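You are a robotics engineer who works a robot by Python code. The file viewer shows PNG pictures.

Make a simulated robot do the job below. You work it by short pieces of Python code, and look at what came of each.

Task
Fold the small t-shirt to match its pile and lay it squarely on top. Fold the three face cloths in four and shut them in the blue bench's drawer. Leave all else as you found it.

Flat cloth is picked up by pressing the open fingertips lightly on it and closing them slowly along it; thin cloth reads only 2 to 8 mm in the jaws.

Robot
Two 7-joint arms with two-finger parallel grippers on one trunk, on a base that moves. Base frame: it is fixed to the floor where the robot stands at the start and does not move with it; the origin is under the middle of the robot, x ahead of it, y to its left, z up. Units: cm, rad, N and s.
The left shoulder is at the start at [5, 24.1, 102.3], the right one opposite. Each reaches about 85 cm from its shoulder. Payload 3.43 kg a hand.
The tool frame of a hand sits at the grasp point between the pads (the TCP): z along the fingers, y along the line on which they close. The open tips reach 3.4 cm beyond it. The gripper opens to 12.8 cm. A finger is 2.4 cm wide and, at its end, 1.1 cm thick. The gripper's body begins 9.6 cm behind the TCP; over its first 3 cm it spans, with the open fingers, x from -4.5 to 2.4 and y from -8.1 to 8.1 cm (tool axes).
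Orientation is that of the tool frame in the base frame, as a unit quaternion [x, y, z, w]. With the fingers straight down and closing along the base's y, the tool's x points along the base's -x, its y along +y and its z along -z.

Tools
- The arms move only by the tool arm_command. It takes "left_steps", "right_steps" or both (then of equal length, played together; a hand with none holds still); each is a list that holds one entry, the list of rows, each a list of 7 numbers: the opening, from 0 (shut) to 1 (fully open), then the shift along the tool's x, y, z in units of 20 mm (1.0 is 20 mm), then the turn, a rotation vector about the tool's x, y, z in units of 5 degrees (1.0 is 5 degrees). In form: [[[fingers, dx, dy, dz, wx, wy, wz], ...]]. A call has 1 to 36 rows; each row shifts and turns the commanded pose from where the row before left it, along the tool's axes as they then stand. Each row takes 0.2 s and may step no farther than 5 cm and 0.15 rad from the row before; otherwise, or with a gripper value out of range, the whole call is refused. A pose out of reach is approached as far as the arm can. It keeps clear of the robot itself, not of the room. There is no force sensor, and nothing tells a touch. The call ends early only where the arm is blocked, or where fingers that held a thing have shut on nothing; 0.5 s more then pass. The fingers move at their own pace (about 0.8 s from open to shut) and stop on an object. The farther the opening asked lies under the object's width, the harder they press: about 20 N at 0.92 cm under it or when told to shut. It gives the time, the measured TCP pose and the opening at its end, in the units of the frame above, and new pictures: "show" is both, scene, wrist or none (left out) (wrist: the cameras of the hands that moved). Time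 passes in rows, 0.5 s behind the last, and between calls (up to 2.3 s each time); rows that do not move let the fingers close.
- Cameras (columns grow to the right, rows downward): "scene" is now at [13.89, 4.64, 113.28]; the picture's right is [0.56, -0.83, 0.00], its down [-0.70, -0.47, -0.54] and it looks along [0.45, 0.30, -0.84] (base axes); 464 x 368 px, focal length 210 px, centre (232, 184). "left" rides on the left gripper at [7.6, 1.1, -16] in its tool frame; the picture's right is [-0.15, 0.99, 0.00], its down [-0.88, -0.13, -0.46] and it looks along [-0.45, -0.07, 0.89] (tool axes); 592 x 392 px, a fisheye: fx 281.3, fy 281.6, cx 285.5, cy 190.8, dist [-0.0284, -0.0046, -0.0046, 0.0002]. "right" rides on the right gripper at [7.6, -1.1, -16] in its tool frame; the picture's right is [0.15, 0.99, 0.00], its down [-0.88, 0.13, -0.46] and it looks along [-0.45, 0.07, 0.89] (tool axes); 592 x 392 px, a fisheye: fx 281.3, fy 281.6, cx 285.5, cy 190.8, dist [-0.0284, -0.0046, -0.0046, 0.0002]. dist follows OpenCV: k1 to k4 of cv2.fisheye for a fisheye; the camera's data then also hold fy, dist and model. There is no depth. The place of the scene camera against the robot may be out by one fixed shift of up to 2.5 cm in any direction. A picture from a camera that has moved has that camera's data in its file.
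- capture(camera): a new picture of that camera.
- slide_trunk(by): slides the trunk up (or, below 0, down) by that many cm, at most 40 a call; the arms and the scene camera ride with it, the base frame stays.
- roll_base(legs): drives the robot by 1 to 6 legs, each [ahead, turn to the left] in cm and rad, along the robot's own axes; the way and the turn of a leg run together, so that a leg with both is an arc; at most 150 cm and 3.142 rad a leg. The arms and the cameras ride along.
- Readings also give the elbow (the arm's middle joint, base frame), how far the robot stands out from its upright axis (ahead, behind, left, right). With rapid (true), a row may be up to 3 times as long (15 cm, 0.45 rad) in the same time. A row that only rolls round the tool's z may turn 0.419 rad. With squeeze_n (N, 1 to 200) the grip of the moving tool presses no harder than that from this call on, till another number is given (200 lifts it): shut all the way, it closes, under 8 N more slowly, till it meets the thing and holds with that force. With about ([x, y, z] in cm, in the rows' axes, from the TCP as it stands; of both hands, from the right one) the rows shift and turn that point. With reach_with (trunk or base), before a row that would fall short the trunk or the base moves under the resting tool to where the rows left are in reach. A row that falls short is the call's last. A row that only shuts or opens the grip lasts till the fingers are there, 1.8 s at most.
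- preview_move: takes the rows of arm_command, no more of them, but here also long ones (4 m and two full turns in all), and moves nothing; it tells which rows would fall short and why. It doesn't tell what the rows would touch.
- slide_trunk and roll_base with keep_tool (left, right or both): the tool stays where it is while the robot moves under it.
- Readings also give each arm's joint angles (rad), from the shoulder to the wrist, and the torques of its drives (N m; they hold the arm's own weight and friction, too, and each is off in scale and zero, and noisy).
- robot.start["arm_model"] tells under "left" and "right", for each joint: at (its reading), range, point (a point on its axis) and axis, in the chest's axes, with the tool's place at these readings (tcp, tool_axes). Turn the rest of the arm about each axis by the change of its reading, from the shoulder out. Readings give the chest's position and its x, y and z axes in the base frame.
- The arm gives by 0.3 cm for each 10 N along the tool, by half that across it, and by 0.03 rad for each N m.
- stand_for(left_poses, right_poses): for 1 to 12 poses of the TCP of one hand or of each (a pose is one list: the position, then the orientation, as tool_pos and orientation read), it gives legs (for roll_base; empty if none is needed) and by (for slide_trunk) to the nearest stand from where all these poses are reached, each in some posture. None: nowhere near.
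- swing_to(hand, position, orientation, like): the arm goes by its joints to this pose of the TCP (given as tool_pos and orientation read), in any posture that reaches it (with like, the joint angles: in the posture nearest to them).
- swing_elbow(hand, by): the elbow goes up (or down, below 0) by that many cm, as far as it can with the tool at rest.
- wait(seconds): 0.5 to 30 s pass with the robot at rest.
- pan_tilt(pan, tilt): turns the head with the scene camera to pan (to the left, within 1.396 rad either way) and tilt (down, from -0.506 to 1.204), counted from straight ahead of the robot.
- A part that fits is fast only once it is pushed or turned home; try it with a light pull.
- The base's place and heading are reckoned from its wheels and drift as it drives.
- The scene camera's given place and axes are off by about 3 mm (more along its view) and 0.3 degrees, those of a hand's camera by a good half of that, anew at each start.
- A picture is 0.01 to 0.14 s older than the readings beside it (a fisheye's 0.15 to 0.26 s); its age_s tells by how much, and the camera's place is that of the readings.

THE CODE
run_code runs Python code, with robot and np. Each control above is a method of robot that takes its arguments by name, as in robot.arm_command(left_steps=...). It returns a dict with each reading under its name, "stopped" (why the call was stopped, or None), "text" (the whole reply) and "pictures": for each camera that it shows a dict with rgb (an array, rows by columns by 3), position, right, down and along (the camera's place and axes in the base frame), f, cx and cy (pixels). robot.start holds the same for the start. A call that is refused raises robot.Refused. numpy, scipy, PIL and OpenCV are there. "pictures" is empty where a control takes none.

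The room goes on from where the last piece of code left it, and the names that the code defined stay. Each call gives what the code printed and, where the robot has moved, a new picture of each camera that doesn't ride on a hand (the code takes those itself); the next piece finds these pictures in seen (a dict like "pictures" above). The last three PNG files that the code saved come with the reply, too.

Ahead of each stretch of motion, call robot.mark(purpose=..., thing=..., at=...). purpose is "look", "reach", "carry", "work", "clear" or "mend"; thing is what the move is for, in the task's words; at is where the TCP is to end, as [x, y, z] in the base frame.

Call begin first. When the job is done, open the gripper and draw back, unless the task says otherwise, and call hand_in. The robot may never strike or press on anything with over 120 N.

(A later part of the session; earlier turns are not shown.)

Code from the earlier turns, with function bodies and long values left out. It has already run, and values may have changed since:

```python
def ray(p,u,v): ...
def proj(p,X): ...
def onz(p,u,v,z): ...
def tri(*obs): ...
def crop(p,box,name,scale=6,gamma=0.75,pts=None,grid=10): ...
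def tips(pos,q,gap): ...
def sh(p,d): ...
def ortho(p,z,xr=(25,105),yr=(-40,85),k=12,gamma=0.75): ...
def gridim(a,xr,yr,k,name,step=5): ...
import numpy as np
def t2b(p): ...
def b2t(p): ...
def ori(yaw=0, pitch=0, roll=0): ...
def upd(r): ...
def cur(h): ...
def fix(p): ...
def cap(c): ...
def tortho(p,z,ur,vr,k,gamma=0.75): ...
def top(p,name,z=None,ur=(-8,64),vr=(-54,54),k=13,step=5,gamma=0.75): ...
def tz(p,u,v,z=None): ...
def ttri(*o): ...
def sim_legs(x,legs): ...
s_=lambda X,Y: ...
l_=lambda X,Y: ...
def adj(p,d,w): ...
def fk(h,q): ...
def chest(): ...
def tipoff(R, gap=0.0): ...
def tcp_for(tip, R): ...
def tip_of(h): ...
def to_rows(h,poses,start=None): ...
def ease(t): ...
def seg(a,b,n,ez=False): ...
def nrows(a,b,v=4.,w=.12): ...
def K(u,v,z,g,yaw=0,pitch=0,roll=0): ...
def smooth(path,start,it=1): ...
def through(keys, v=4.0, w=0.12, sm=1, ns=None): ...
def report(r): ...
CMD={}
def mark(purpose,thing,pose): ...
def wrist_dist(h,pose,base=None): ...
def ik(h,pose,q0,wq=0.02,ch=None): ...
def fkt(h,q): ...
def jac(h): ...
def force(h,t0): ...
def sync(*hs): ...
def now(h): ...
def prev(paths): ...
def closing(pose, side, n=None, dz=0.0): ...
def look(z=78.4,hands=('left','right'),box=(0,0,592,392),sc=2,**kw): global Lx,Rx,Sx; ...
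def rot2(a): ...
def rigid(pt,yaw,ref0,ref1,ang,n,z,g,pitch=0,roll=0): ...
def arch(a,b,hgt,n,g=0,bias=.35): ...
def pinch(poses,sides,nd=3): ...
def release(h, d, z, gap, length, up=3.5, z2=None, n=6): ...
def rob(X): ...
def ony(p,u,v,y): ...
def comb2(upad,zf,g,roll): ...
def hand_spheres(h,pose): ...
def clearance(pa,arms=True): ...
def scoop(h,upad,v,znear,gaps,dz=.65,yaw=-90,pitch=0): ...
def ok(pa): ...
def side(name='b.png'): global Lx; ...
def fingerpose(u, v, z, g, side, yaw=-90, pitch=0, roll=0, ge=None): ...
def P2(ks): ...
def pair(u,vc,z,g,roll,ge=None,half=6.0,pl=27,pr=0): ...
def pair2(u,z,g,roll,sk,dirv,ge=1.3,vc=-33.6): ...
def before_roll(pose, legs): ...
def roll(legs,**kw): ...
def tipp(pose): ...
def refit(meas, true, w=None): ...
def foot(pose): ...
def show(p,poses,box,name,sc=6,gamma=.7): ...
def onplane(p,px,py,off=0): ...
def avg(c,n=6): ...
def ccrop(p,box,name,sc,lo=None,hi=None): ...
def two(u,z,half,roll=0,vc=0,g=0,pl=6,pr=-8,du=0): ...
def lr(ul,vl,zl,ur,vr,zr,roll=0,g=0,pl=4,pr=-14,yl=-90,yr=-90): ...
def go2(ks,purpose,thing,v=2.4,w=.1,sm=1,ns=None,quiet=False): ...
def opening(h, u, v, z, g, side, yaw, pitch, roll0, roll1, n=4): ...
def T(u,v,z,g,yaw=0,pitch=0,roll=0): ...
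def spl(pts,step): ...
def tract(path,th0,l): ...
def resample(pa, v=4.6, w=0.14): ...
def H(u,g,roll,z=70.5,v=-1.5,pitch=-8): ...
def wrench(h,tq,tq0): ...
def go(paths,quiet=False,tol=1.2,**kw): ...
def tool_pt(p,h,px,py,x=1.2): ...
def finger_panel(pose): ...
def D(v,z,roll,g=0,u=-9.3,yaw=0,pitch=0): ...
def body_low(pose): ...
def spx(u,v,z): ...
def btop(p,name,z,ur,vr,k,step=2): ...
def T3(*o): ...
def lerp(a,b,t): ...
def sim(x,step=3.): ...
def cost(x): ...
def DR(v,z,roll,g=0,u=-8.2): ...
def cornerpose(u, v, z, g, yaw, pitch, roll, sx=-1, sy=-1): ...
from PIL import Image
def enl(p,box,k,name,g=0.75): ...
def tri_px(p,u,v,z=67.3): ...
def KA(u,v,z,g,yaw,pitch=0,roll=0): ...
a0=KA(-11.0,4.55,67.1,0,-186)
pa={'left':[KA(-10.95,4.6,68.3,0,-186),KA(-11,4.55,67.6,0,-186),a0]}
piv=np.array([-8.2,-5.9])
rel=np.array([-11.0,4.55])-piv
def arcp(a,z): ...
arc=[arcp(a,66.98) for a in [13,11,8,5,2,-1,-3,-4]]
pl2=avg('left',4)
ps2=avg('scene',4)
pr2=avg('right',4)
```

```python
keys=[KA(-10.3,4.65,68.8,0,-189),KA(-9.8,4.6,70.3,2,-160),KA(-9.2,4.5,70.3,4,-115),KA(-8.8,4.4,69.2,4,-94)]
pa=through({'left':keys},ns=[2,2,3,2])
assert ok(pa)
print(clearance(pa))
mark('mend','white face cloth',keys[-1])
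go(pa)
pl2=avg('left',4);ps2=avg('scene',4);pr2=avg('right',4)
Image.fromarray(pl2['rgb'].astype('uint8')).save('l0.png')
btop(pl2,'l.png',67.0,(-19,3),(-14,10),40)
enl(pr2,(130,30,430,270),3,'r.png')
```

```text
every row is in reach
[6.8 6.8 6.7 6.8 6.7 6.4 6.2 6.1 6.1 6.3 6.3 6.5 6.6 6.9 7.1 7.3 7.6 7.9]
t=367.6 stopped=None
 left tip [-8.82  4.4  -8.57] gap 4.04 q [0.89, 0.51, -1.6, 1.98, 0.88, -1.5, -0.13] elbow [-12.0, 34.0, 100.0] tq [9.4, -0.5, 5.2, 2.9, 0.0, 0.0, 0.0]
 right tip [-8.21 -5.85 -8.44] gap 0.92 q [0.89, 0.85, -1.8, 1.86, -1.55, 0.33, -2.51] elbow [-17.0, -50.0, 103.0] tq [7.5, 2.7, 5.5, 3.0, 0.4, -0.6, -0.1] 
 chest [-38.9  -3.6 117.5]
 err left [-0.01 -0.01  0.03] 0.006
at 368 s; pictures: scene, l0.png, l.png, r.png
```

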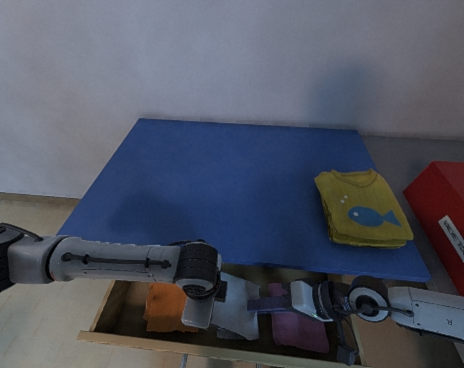

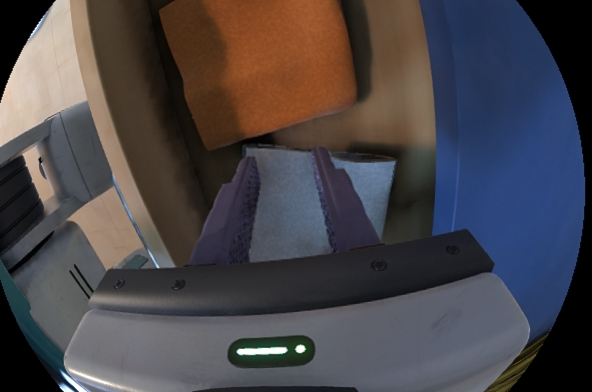

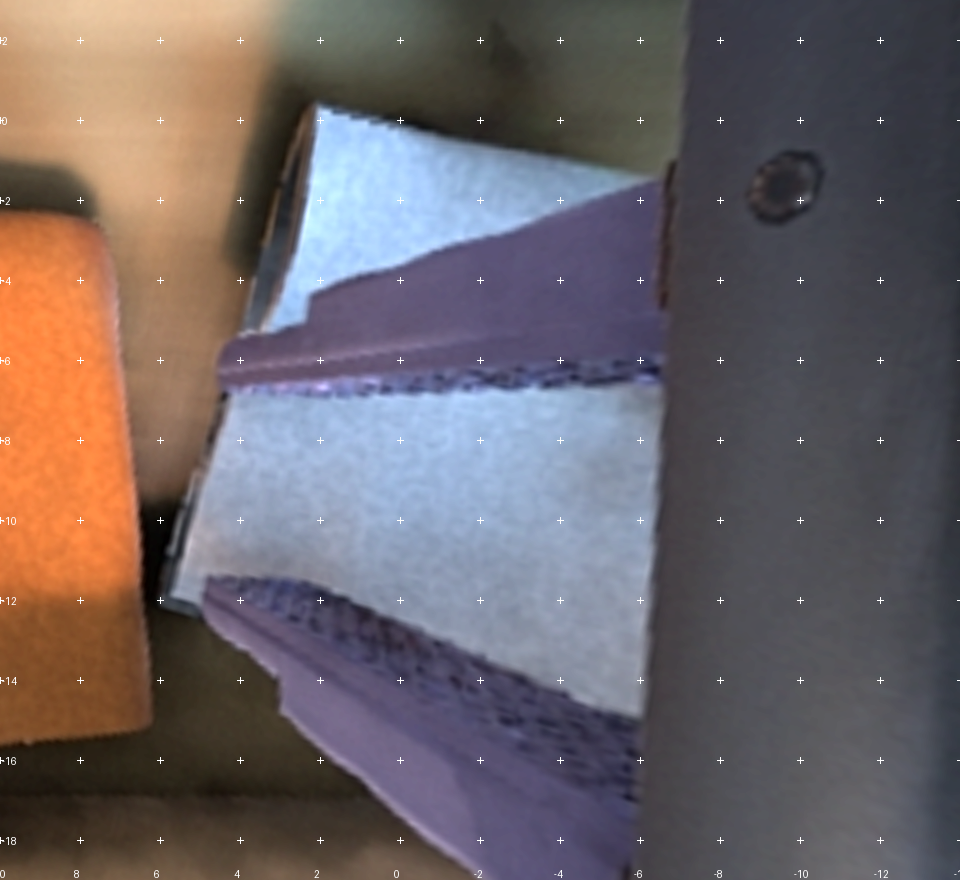

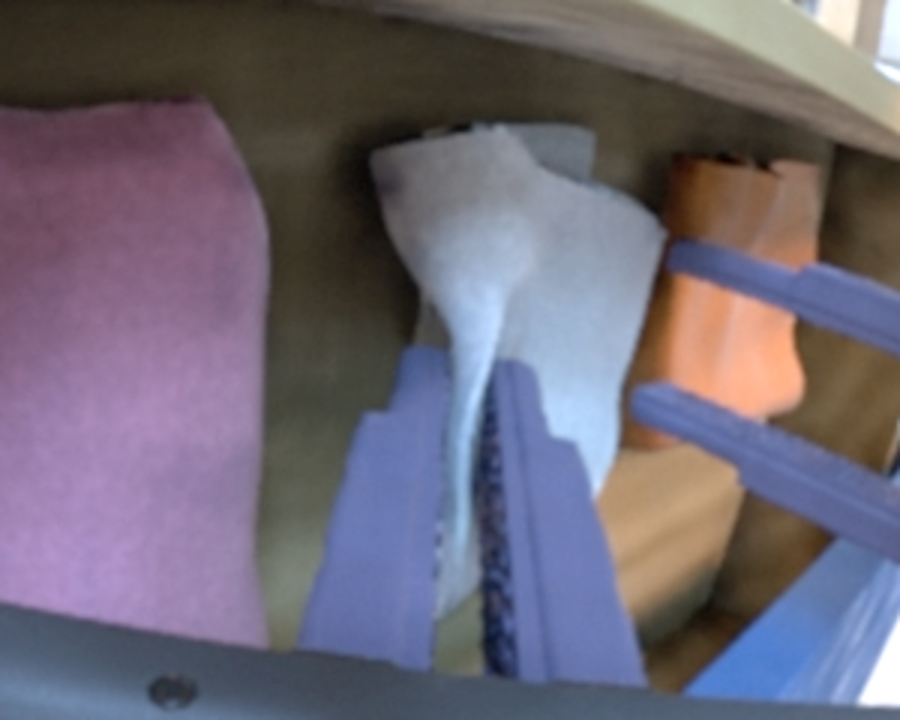

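```python
d=np.array([np.cos(np.radians(-4)),np.sin(np.radians(-4))]);c0=np.array([-8.8,4.4])
pa={'left':[KA(*c0,68.2,4,-94),KA(*c0,67.4,4,-94),KA(*c0,66.95,4,-94)]}
mark('mend','white face cloth',pa['left'][-1])
go(pa)
cl=[KA(*(c0+d*(4-max(g,1.0))/2),66.95,g,-94) for g in (3.5,3.0,2.5,2.0,1.6,1.25,0,0)]
go({'left':cl})
pl2=avg('left',4);pr2=avg('right',4)
enl(pl2,(170,80,430,280),4,'l.png')
enl(pr2,(130,30,430,270),3,'r.png')
```

```text
t=368.5 stopped=None
 left tip [ -8.85   4.3  -10.64] gap 4.04 q [0.86, 0.5, -1.62, 1.93, 0.85, -1.45, -0.15] elbow [-13.0, 34.0, 99.0] tq [8.6, 0.2, 4.0, 2.2, -0.1, 0.1, 0.0]
 right tip [-8.23 -5.84 -8.43] gap 0.92 q [0.89, 0.85, -1.8, 1.86, -1.55, 0.33, -2.51] elbow [-17.0, -50.0, 103.0] tq [6.4, 1.9, 5.3, 2.8, 0.2, -0.6, -0.1] 
 chest [-39.   -3.6 117.6]
 err left [-0.03 -0.12  0.21] 0.004
t=370.3 stopped=None
 left tip [ -7.53   4.17 -10.64] gap 0.85 q [0.87, 0.49, -1.6, 1.89, 0.87, -1.44, -0.18] elbow [-12.0, 33.0, 99.0] tq [9.6, -0.4, 5.0, 0.9, -0.5, 0.1, 0.0]
 right tip [-8.22 -5.84 -8.44] gap 0.92 q [0.89, 0.85, -1.8, 1.86, -1.55, 0.33, -2.51] elbow [-17.0, -50.0, 103.0] tq [7.6, 3.0, 5.2, 2.8, 0.2, -0.5, -0.0] 
 chest [-39.   -3.6 117.5]
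 err left [-0.21 -0.15  0.21] 0.003
at 370 s; pictures: scene, l.png, r.png
```

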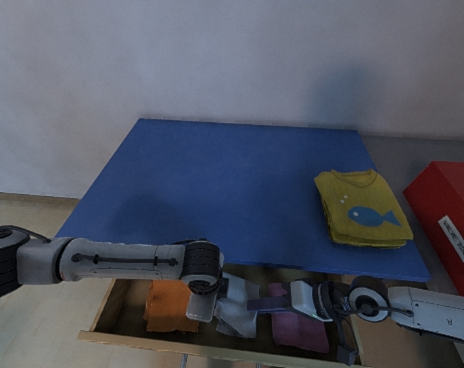

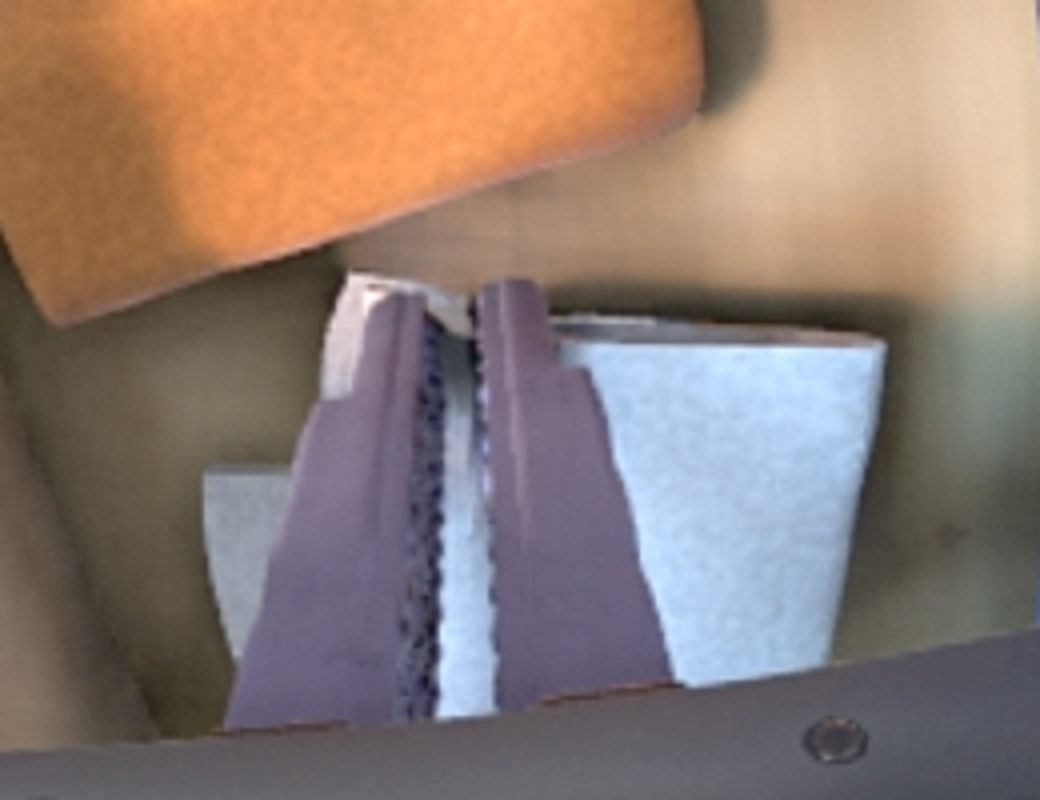

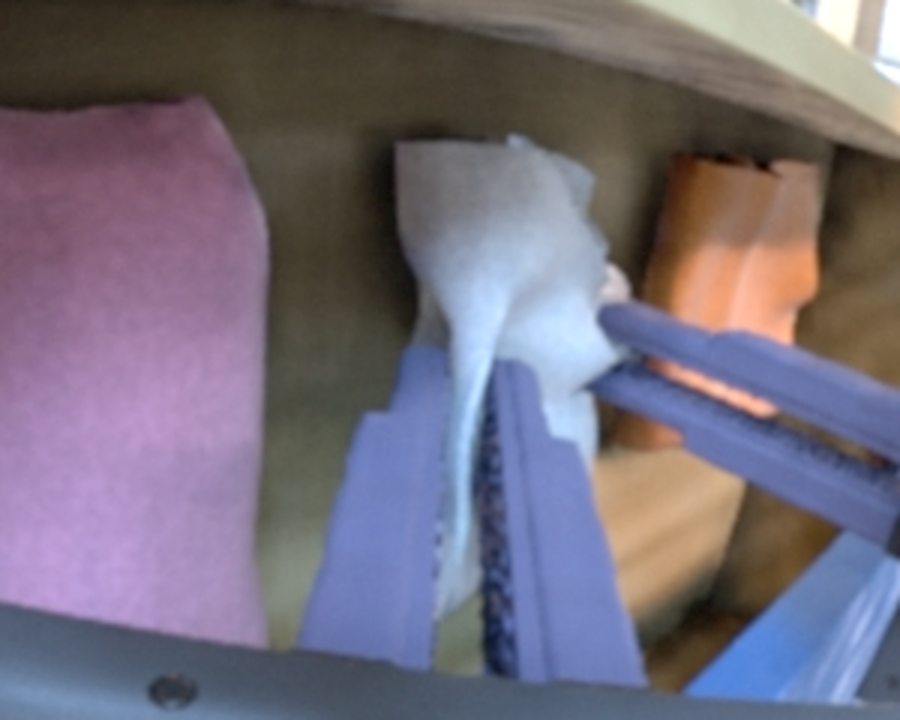

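```python
keys=[KA(-7.4,4.0,70,0,-94),KA(-7.6,3.1,73.3,0,-93),KA(-9.4,2.7,73.5,0,-80),KA(-9.9,3.2,71,0,-76),KA(-9.9,3.2,69.2,0,-77)]
pa=through({'left':keys},ns=[2,2,3,2,2])
assert ok(pa)
print(clearance(pa))
mark('mend','white face cloth',keys[-1])
go(pa)
pl2=avg('left',4);ps2=avg('scene',4);pr2=avg('right',4)
btop(ps2,'s.png',67.0,(-19,3),(-14,10),40)
btop(pl2,'l.png',67.0,(-19,3),(-14,10),40)
enl(pr2,(130,30,430,270),3,'r.png')
```

```text
every row is in reach
[7.6 7.4 7.2 7.2 7.1 7.  6.9 6.8 6.8 6.8 6.8]
t=372.9 stopped=None
 left tip [-9.98  3.16 -8.63] gap 0.76 q [0.83, 0.47, -1.56, 1.98, 0.84, -1.54, 0.18] elbow [-13.0, 33.0, 98.0] tq [8.8, -0.5, 5.1, 3.2, -0.0, 0.2, 0.1]
 right tip [-8.21 -5.85 -8.44] gap 0.92 q [0.88, 0.85, -1.8, 1.86, -1.54, 0.33, -2.51] elbow [-17.0, -50.0, 103.0] tq [7.1, 1.9, 5.3, 3.4, 0.3, -0.6, -0.1] 
 chest [-38.9  -3.6 117.7]
 err left [-0.06 -0.06 -0.03] 0.004
at 373 s; pictures: scene, s.png, l.png, r.png
```

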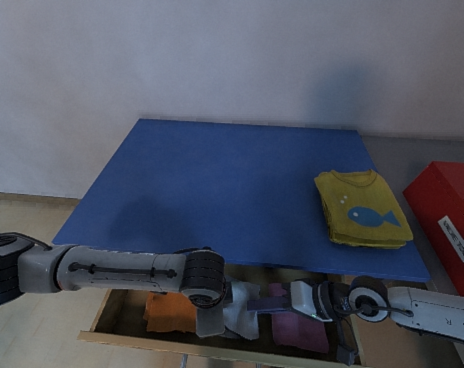

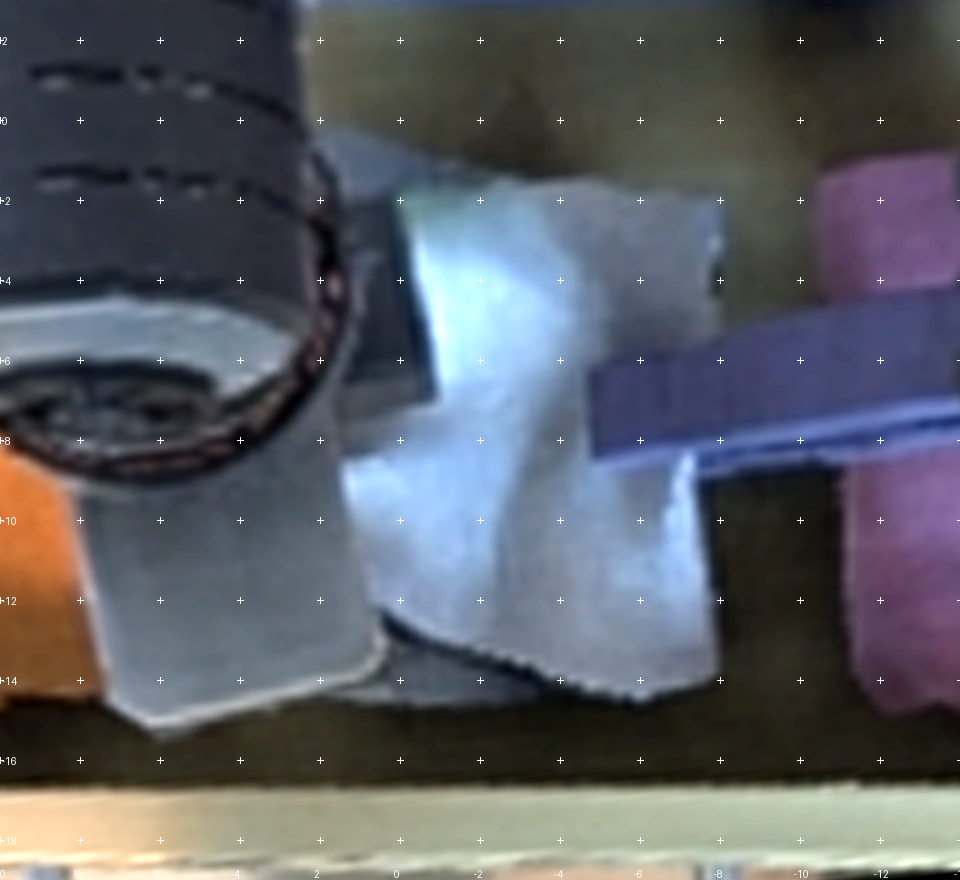

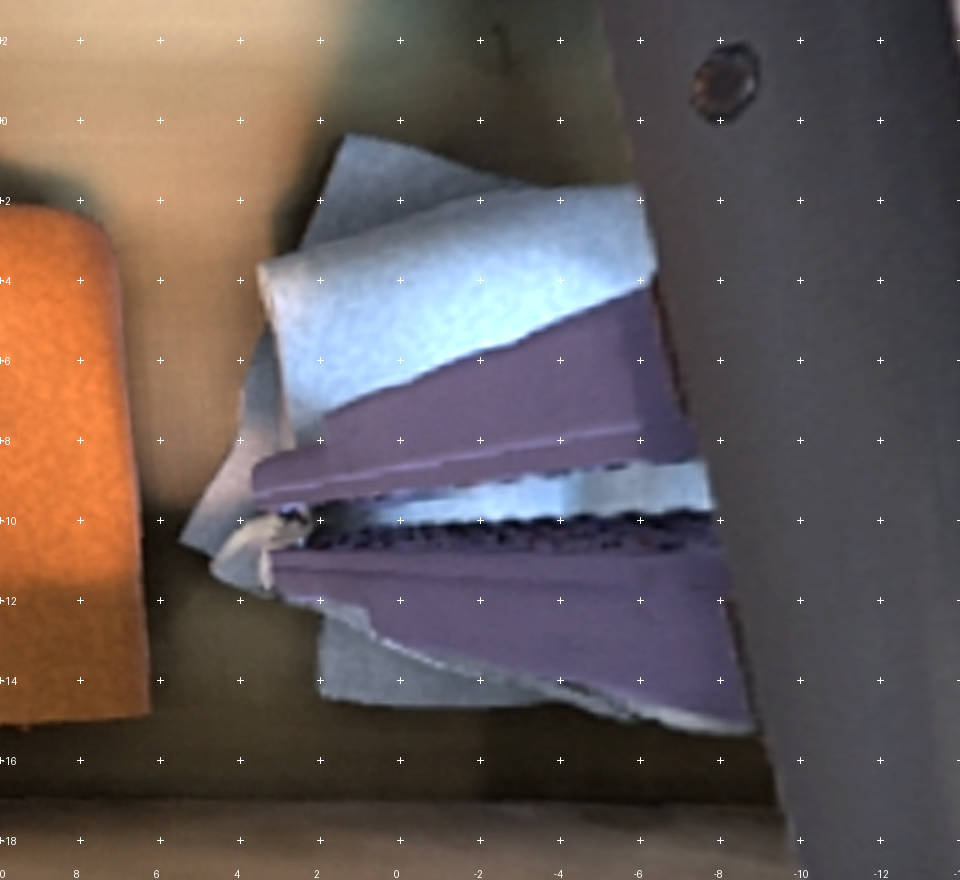

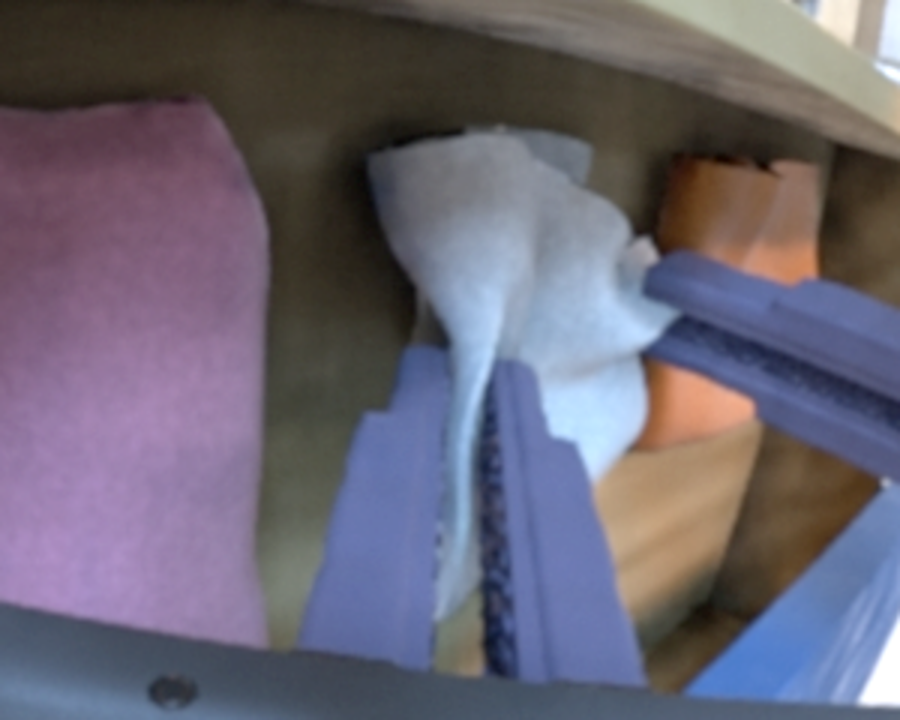

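```python
def NF(u,v,z,g,yaw,tilt,gc=None):
    R=K(0,0,0,0,yaw,0,tilt)[1]
    return (t2b([u,v,z])-R.apply([0,-(g/2+.52),3.4]),R,g if gc is None else gc)
for t in (7,-7):
    R=K(0,0,0,0,-88,0,t)[1];print(t,(b2t(t2b([0,0,0])+R.apply([0,1,0]))).round(2))
sg=7 if (K(0,0,0,0,-88,0,7)[1].apply([0,1,0])[2]>0) else -7
keys=[NF(-10.2,3.2,71.3,.8,-80,sg*.3,0),NF(-8.0,3.8,72,.8,-90,sg*.8,0),NF(-8.4,4.3,69.6,.8,-92,sg,0),NF(-9.2,4.3,67.9,.8,-90,sg,0),NF(-9.3,4.25,67.05,.8,-89,sg,0)]
pa=through({'left':keys},ns=[2,2,2,2,1])
assert ok(pa)
print(clearance(pa))
mark('mend','white face cloth',keys[-1])
go(pa)
pl2=avg('left',4);ps2=avg('scene',4);pr2=avg('right',4)
btop(ps2,'s.png',67.0,(-19,3),(-14,10),40)
btop(pl2,'l.png',67.0,(-19,3),(-14,10),40)
enl(pr2,(130,30,430,270),3,'r.png')
```

```text
7 [0.99 0.03 0.12]
-7 [ 0.99  0.03 -0.12]
every row is in reach
[6.8 6.9 7.2 7.4 7.5 7.7 7.8 7.7 7.7]
t=375.0 stopped=None
 left tip [ -8.38   4.19 -10.45] gap 0.75 q [0.84, 0.5, -1.66, 2.0, 0.67, -1.47, 0.03] elbow [-13.0, 34.0, 99.0] tq [7.7, -0.3, 3.7, 2.4, 0.2, 0.2, 0.0]
 right tip [-8.22 -5.85 -8.43] gap 0.92 q [0.88, 0.85, -1.8, 1.86, -1.54, 0.33, -2.51] elbow [-17.0, -50.0, 104.0] tq [6.8, 2.0, 5.5, 2.5, 0.3, -0.7, -0.1] 
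 chest [-38.9  -3.6 117.7]
 err left [ 0.   -0.09  0.19] 0.006
at 375 s; pictures: scene, s.png, l.png, r.png
```

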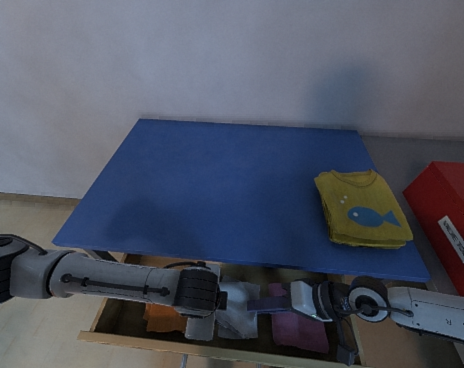

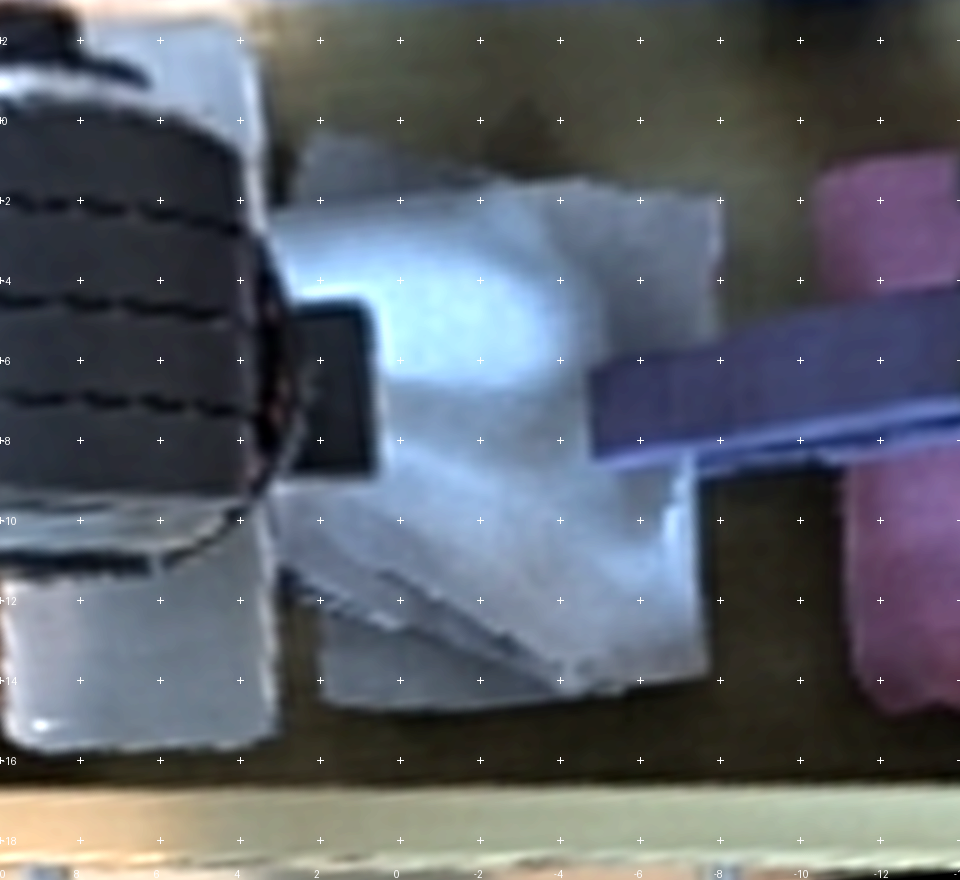

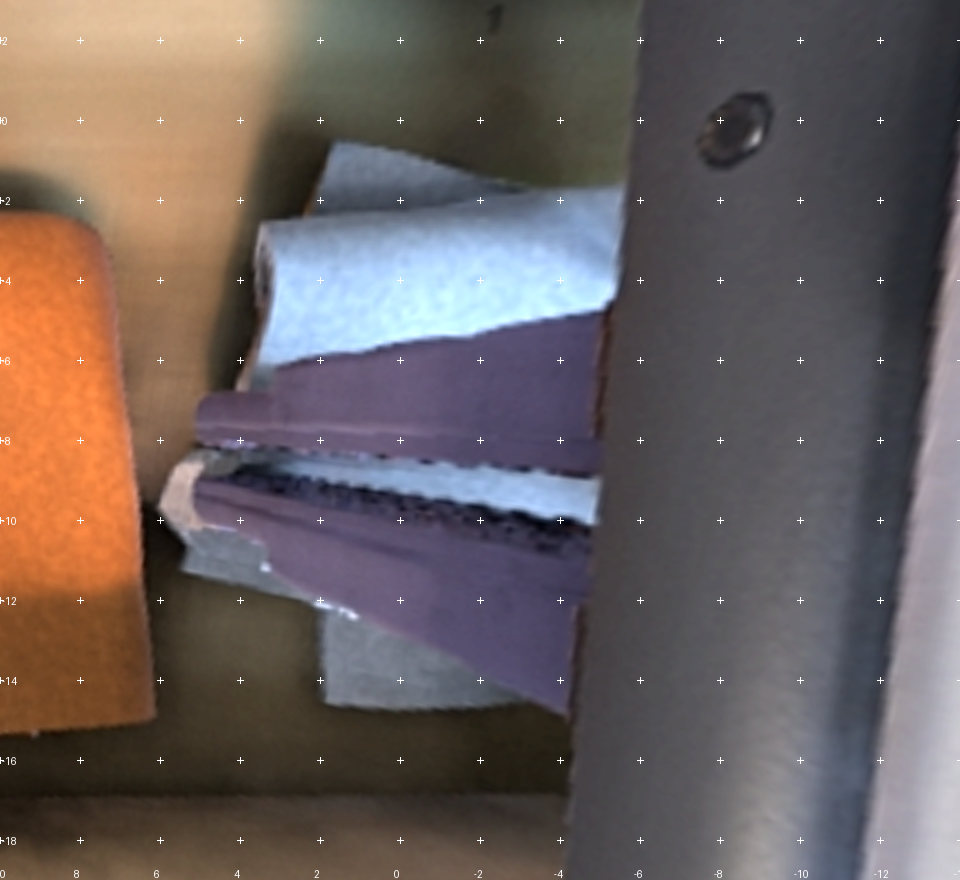

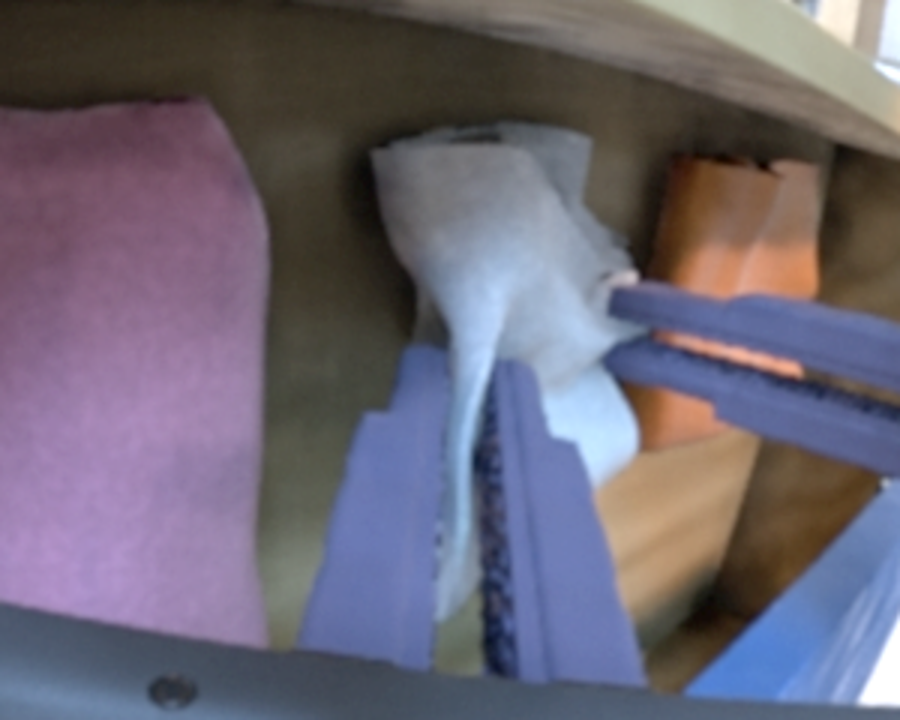

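```python
N0=np.array([-9.3,4.25]);dd=np.array([-.98,-.19])
rows=[NF(*(N0+dd*s),67.05,.78+s,-89+s*2.5,sg) for s in (.5,1.0,1.5,2.0,2.5)]
assert ok({'left':rows})
mark('mend','white face cloth',rows[-1])
go({'left':rows})
pl2=avg('left',4);ps2=avg('scene',4);pr2=avg('right',4)
btop(ps2,'s.png',67.0,(-19,3),(-14,10),40)
btop(pl2,'l.png',67.0,(-19,3),(-14,10),40)
enl(pr2,(130,30,430,270),3,'r.png')
```

```text
every row is in reach
t=376.5 stopped=None
 left tip [ -9.57   3.96 -10.32] gap 3.19 q [0.8, 0.49, -1.64, 2.02, 0.65, -1.52, 0.15] elbow [-14.0, 33.0, 98.0] tq [7.0, -0.3, 3.1, 3.1, 0.2, 0.1, 0.1]
 right tip [-8.22 -5.83 -8.44] gap 0.92 q [0.88, 0.85, -1.8, 1.86, -1.54, 0.33, -2.51] elbow [-17.0, -50.0, 103.0] tq [7.9, 2.9, 5.5, 2.9, 0.2, -0.6, -0.0] 
 chest [-38.9  -3.6 117.7]
 err left [ 0.07 -0.09  0.17] 0.002
at 376 s; pictures: scene, s.png, l.png, r.png
```

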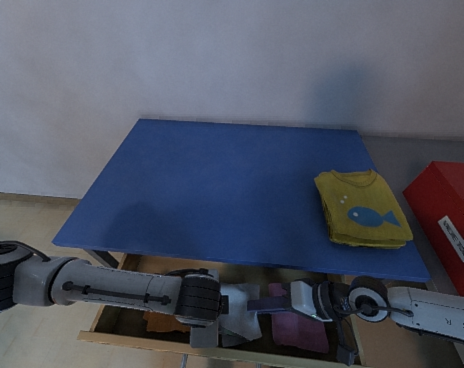

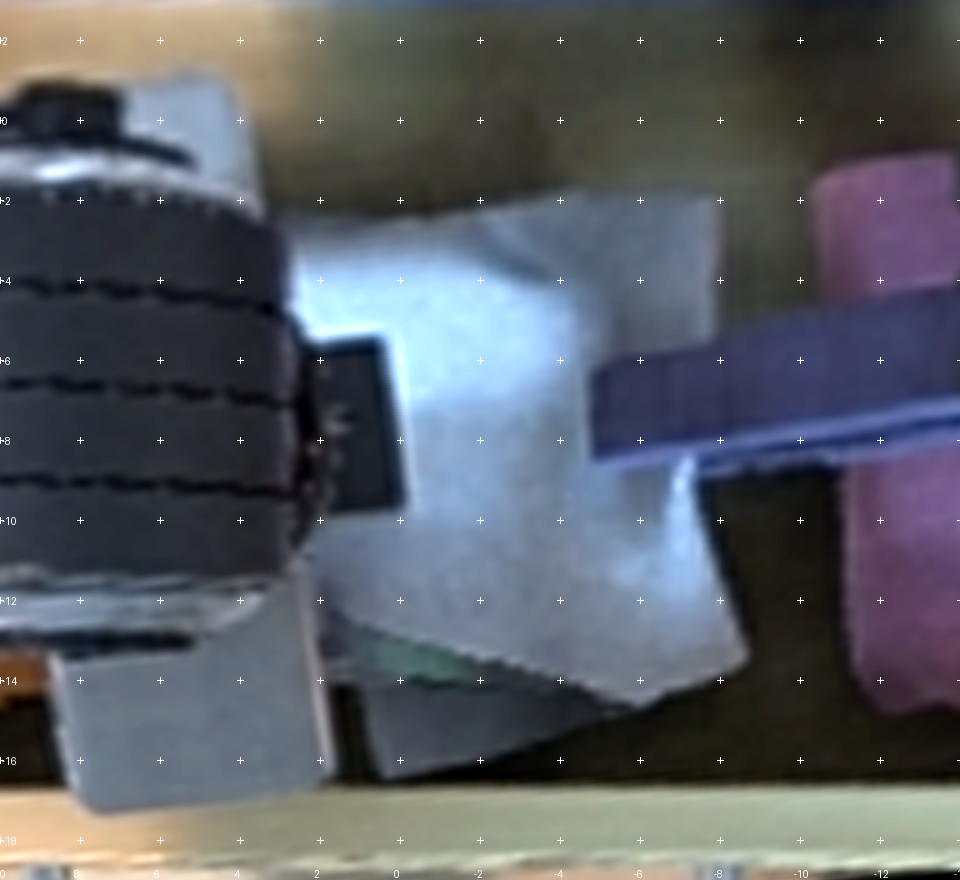

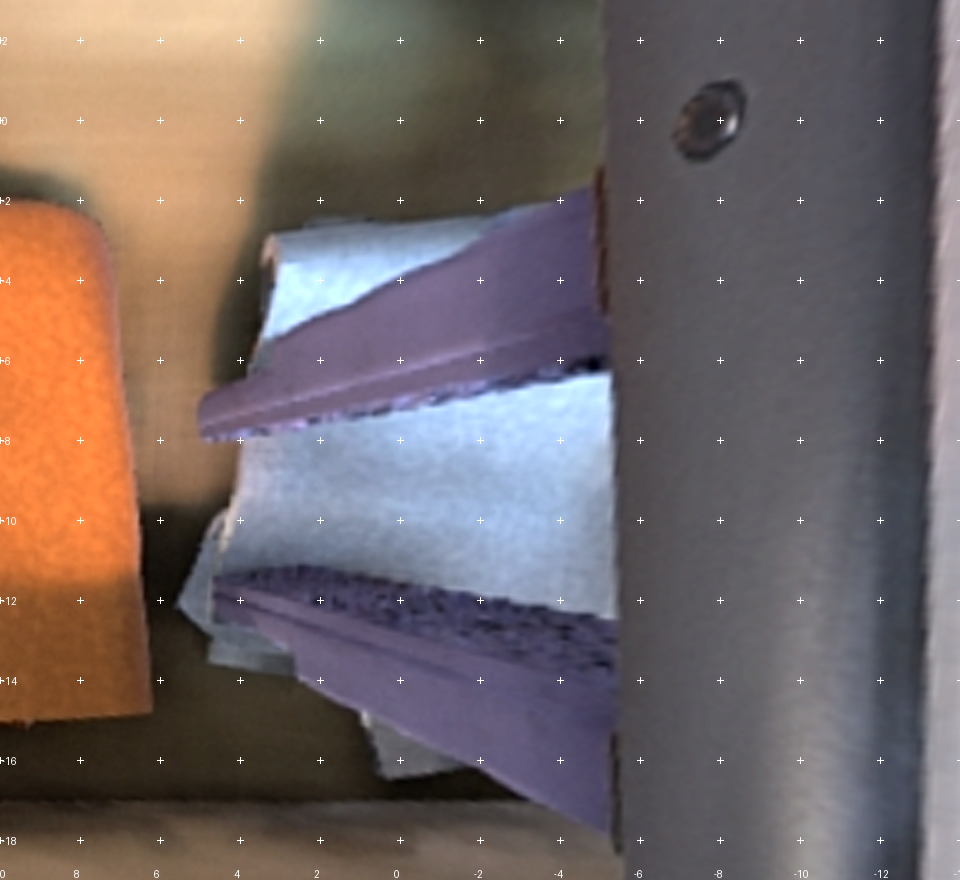

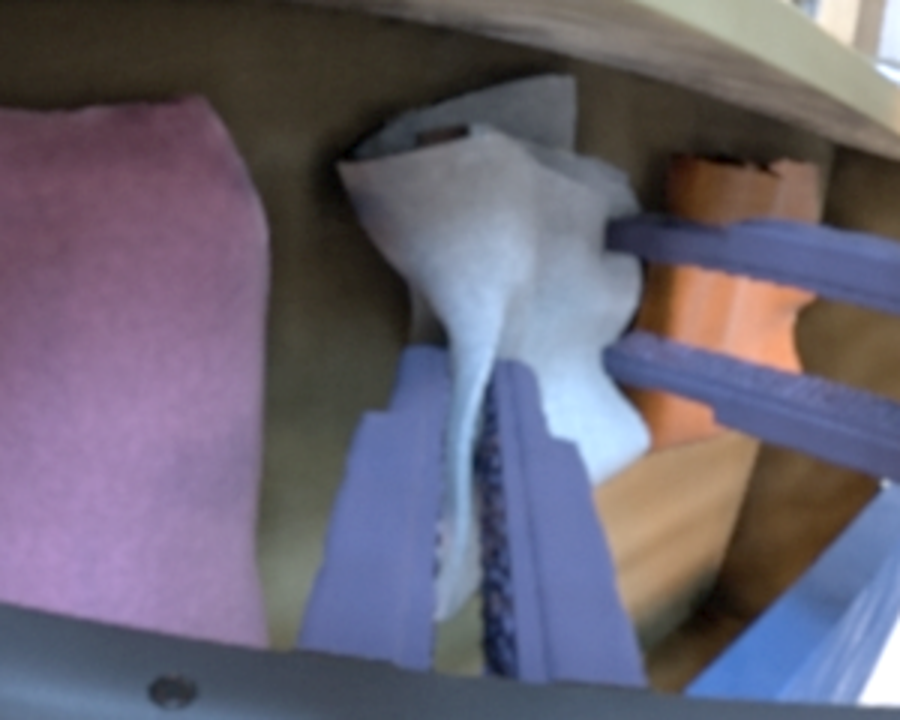

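```python
relN=(N0+dd*2.5)-piv;yaw0=-89+2.5*2.5
def arcN(a,z=67.05,g=3.28,tilt=7,dr=0):
    c,s=np.cos(np.radians(a)),np.sin(np.radians(a));r_=relN*(1+dr/np.linalg.norm(relN));q=piv+[c*r_[0]-s*r_[1],s*r_[0]+c*r_[1]]
    return NF(q[0],q[1],z,g,yaw0+a,tilt)
def near_ext(pose):
    p,R,g=pose;o=[b2t(p+R.apply([x,-(g/2+t),s])) for s,t in((3.4,1.05),(-.8,1.05),(-1.1,1.6),(-5.3,1.65)) for x in(-1.2,1.2)]
    return round(min(q[0] for q in o),2)
rows=[arcN(a,tilt=t) for a,t in zip((1.5,3.5,6,8,10),(7,6.5,6,5.5,5))]
print([near_ext(q) for q in rows],near_ext(arcN(16,tilt=4)))
assert ok({'left':rows})
mark('mend','white face cloth',rows[-1])
go({'left':rows})
pl2=avg('left',4);ps2=avg('scene',4);pr2=avg('right',4)
btop(ps2,'s.png',67.0,(-19,3),(-14,10),40)
btop(pl2,'l.png',67.0,(-19,3),(-14,10),40)
enl(pr2,(130,30,430,270),3,'r.png')
```

```text
[np.float64(-14.34), np.float64(-14.63), np.float64(-15.0), np.float64(-15.27), np.float64(-15.53)] -16.35
every row is in reach
t=378.0 stopped=None
 left tip [-11.28   3.56 -10.42] gap 3.19 q [0.76, 0.47, -1.61, 2.03, 0.65, -1.56, 0.32] elbow [-14.0, 33.0, 97.0] tq [6.5, -1.6, 3.4, 2.7, 0.2, 0.1, 0.1]
 right tip [-8.25 -5.82 -8.44] gap 0.92 q [0.88, 0.85, -1.8, 1.86, -1.54, 0.33, -2.51] elbow [-17.0, -50.0, 103.0] tq [8.1, 2.8, 5.6, 2.6, 0.1, -0.7, 0.0] 
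 chest [-38.9  -3.6 117.6]
 err left [ 0.04 -0.09  0.14] 0.006
at 378 s; pictures: scene, s.png, l.png, r.png
```

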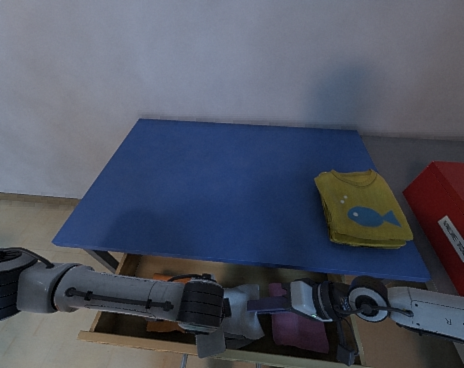

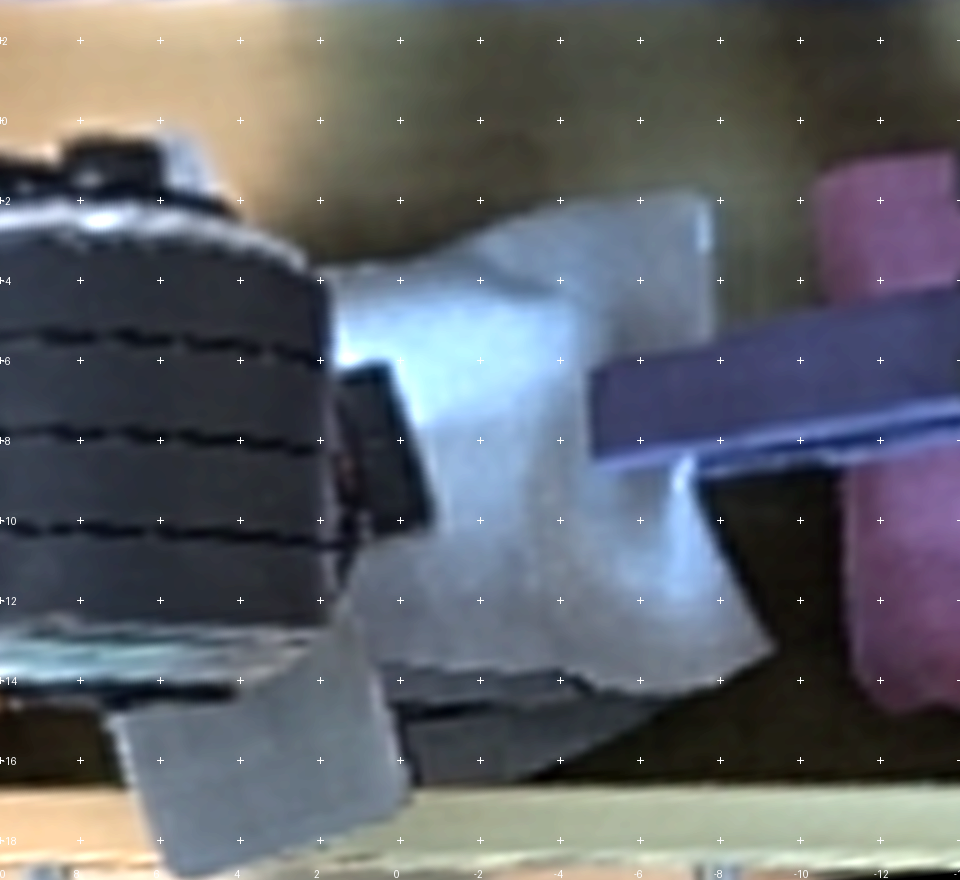

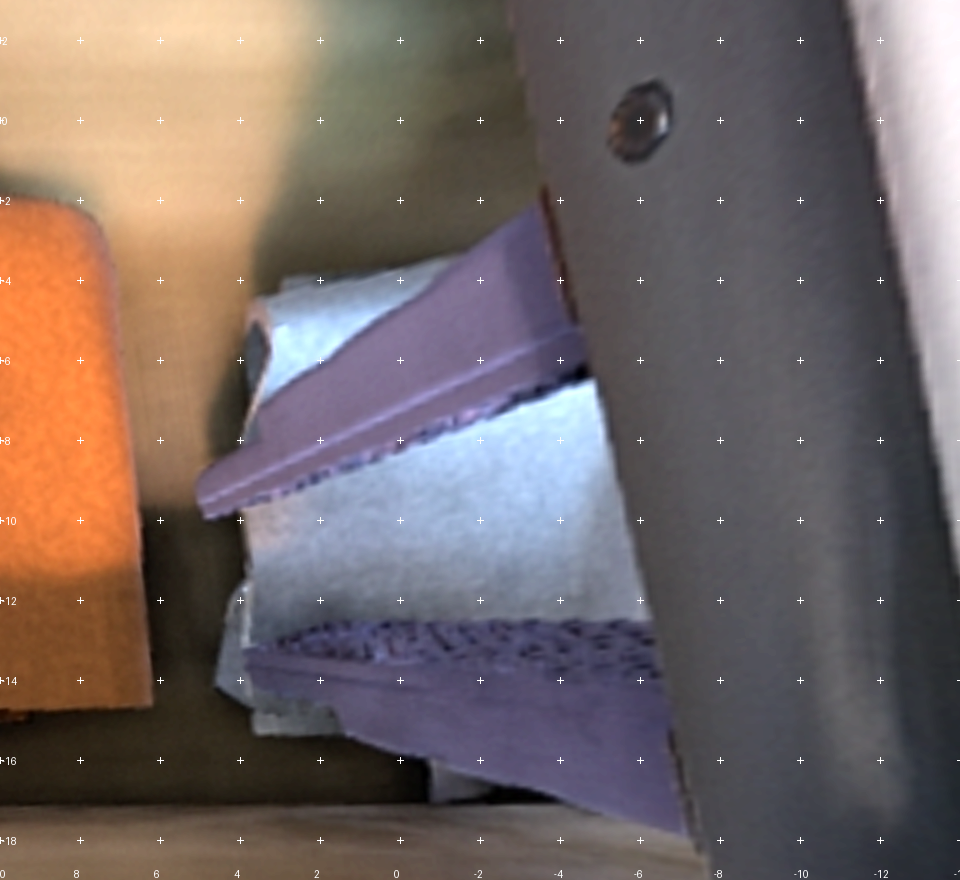

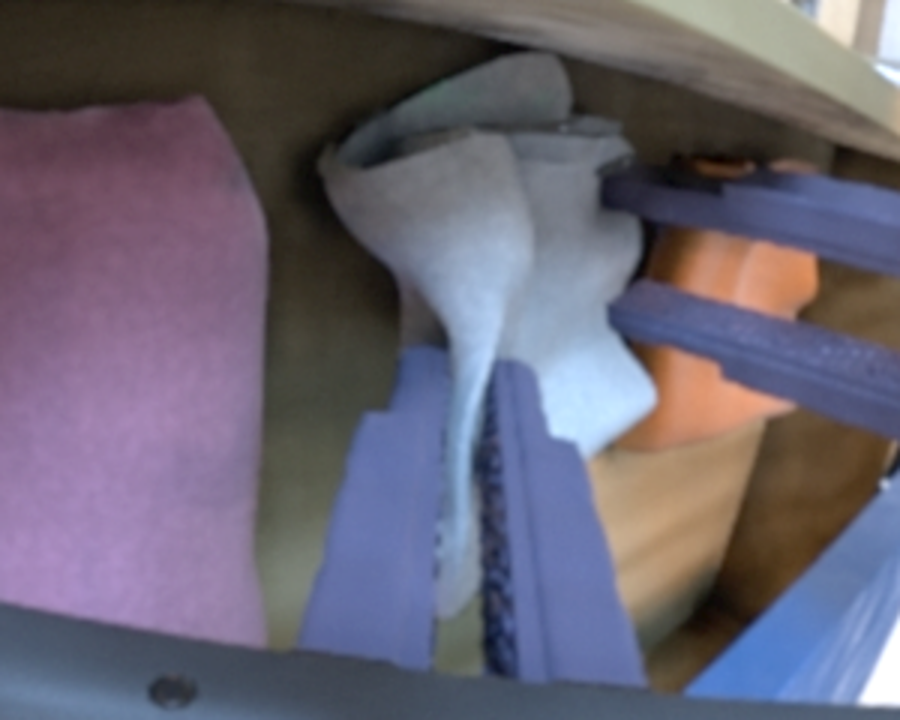

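```python
L=[arcN(10,z=69.5,tilt=4),KA(-11.5,7,76,2,-85),KA(-12.5,15,83,0,-125),KA(-13.5,25,86,0,-178)]
Rk=[DR(-5.8,2.9,48),DR(-4.2,6,47),DR(-.5,11,45),DR(6,15.5,44),DR(12.5,15.2,44)]
paL=through({'left':L},ns=[2,3,4,4]);print(len(paL['left']))
paR=through({'right':Rk[1:]},ns=[3,3,4,4]);print(len(paR['right']))
l=paL['left'];rr=paR['right'];hold=CMD['right'];dl=7
rr=[hold]*dl+rr;l=l+[l[-1]]*(len(rr)-len(l))
pa={'left':l,'right':rr}
print(len(l),ok(pa),clearance(pa))
for a,b in zip(l,rr):print(tipp(a),body_low(a),tipp(b),body_low(b))
```

```text
19
14
left hand would fall short: row 14, 15, 16, 17, 18, 19 (row 14: joint 4 at its end (1 is at the shoulder); short by 1.4 cm and 0.122 rad; the last pose is in reach with the trunk moved by 5.0 cm; with reach_with the robot looks for a place from which the rows are in reach)
21 False [ 7.8  8.1  8.9 10.4 12.  13.6 15.3 16.  16.7 16.7 16.  15.1 14.2 13.5
 12.9 12.6 12.4 12.1 11.8 10.3  8.8]
[-11.3   3.7  -9.4] [-18.7  -3.3  80.8] [-8.2 -5.8 -8.4] [ -3.7 -20.9  72.1]
[-11.3   3.9  -7.9] [-18.6  -3.   82.3] [-8.2 -5.8 -8.4] [ -3.7 -20.9  72.1]
[-11.4   4.8  -6. ] [-18.8  -1.6  84.4] [-8.2 -5.8 -8.4] [ -3.7 -20.9  72.1]
[-11.4   5.9  -3.9] [-19.    0.1  86.7] [-8.2 -5.8 -8.4] [ -3.7 -20.9  72.1]
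[-11.5   7.   -2. ] [-19.2   1.9  88.8] [-8.2 -5.8 -8.4] [ -3.7 -20.9  72.1]
[-11.7   8.3  -0.6] [-19.9   4.1  90.2] [-8.2 -5.8 -8.4] [ -3.7 -20.9  72.1]
[-11.8   9.7   0.5] [-20.5   6.4  91.3] [-8.2 -5.8 -8.4] [ -3.7 -20.9  72.1]
[-12.   11.    1.7] [-21.    8.7  92.5] [-8.2 -5.3 -7.4] [ -3.7 -20.3  73.2]
[-12.2  12.3   2.9] [-21.4  11.1  93.7] [-8.2 -4.7 -6.3] [ -3.7 -19.8  74.3]
[-12.3  13.7   4. ] [-21.6  13.6  94.8] [-8.2 -4.  -5.1] [ -3.7 -19.1  75.6]
[-12.5  15.    5. ] [-21.7  15.9  95.8] [-8.2 -3.  -3.6] [ -3.7 -18.   77.3]
[-12.6  16.2   5.6] [-21.7  18.3  96.4] [-8.2 -1.7 -2. ] [ -3.7 -16.7  79.1]
[-12.8  17.5   6. ] [-21.5  20.5  96.8] [-8.2 -0.4 -0.4] [ -3.7 -15.3  80.8]
[-12.9  18.8   6.3] [-21.2  22.8  97.1] [-8.2  1.1  0.8] [ -3.7 -13.8  82.2]
[-13.   20.    6.7] [-20.8  25.   97.5] [-8.2  2.8  1.9] [ -3.7 -12.1  83.3]
[-13.1  21.2   7.1] [-20.3  27.1  97.9] [-8.2  4.4  3.1] [ -3.7 -10.5  84.5]
[-13.2  22.5   7.5] [-19.7  29.1  98.2] [-8.2  6.   3.9] [-3.7 -8.9 85.4]
[-13.4  23.8   7.8] [-19.   31.1  98.6] [-8.2  7.6  4.1] [-3.7 -7.2 85.6]
[-13.5  25.    8.2] [-18.3  32.9  99. ] [-8.2  9.2  4. ] [-3.7 -5.6 85.6]
[-13.5  25.    8.2] [-18.3  32.9  99. ] [-8.2 10.9  4. ] [-3.7 -4.  85.5]
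[-13.5  25.    8.2] [-18.3  32.9  99. ] [-8.2 12.5  3.9] [-3.7 -2.4 85.4]
at 378 s; pictures: scene
```

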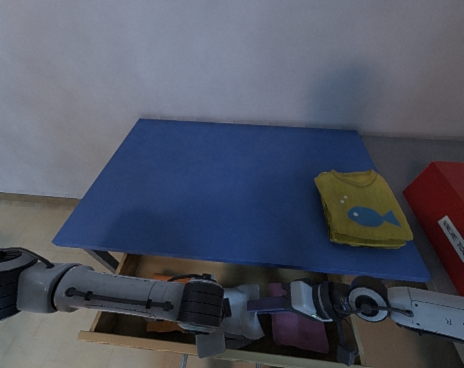

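```python
L=[arcN(10,z=69.5,tilt=4),KA(-10.5,7,76,2,-85),KA(-8,16,82.5,0,-128),KA(-5,26,85.5,0,-178)]
paL=through({'left':L},ns=[2,3,4,4])
l=paL['left'];rr=[hold]*7+paR['right'];l=l+[l[-1]]*(len(rr)-len(l))
pa={'left':l,'right':rr}
print(len(l),clearance(pa));assert ok(pa)
mark('mend','white face cloth',rr[-1])
go(pa)
ps=avg('scene',5);pl=avg('left',4);pr=avg('right',4)
enl(ps,(130,240,300,360),6,'s.png');enl(pl,(270,50,540,250),4,'l.png');enl(pr,(150,30,400,250),4,'r.png')
```

```text
21 [ 7.8  8.1  8.9 10.3 11.9 13.4 14.8 15.3 15.9 16.1 15.5 14.7 13.8 13.
 12.2 11.6 11.  10.8 10.7 10.7  9.1]
every row is in reach
t=382.5 stopped=None
 left tip [-5.11 25.99  7.82] gap 0.00 q [1.21, 1.27, -1.36, 2.26, 1.4, -1.54, -2.13] elbow [-24.0, 50.0, 114.0] tq [7.9, 1.3, 5.8, 0.4, -0.0, 0.1, 0.1]
 right tip [-8.22 12.6   3.84] gap 0.92 q [1.04, 0.34, -1.61, 1.96, -2.16, 0.8, -1.5] elbow [-8.0, -36.0, 102.0] tq [9.1, -0.4, 7.0, 3.1, -0.0, -1.0, -0.1] 
 chest [-38.9  -3.6 117.6]
 err left [-0.1  -0.05  0.12] 0.006
 err right [-0.02  0.11 -0.05] 0.005
at 384 s; pictures: scene, s.png, l.png, r.png
```

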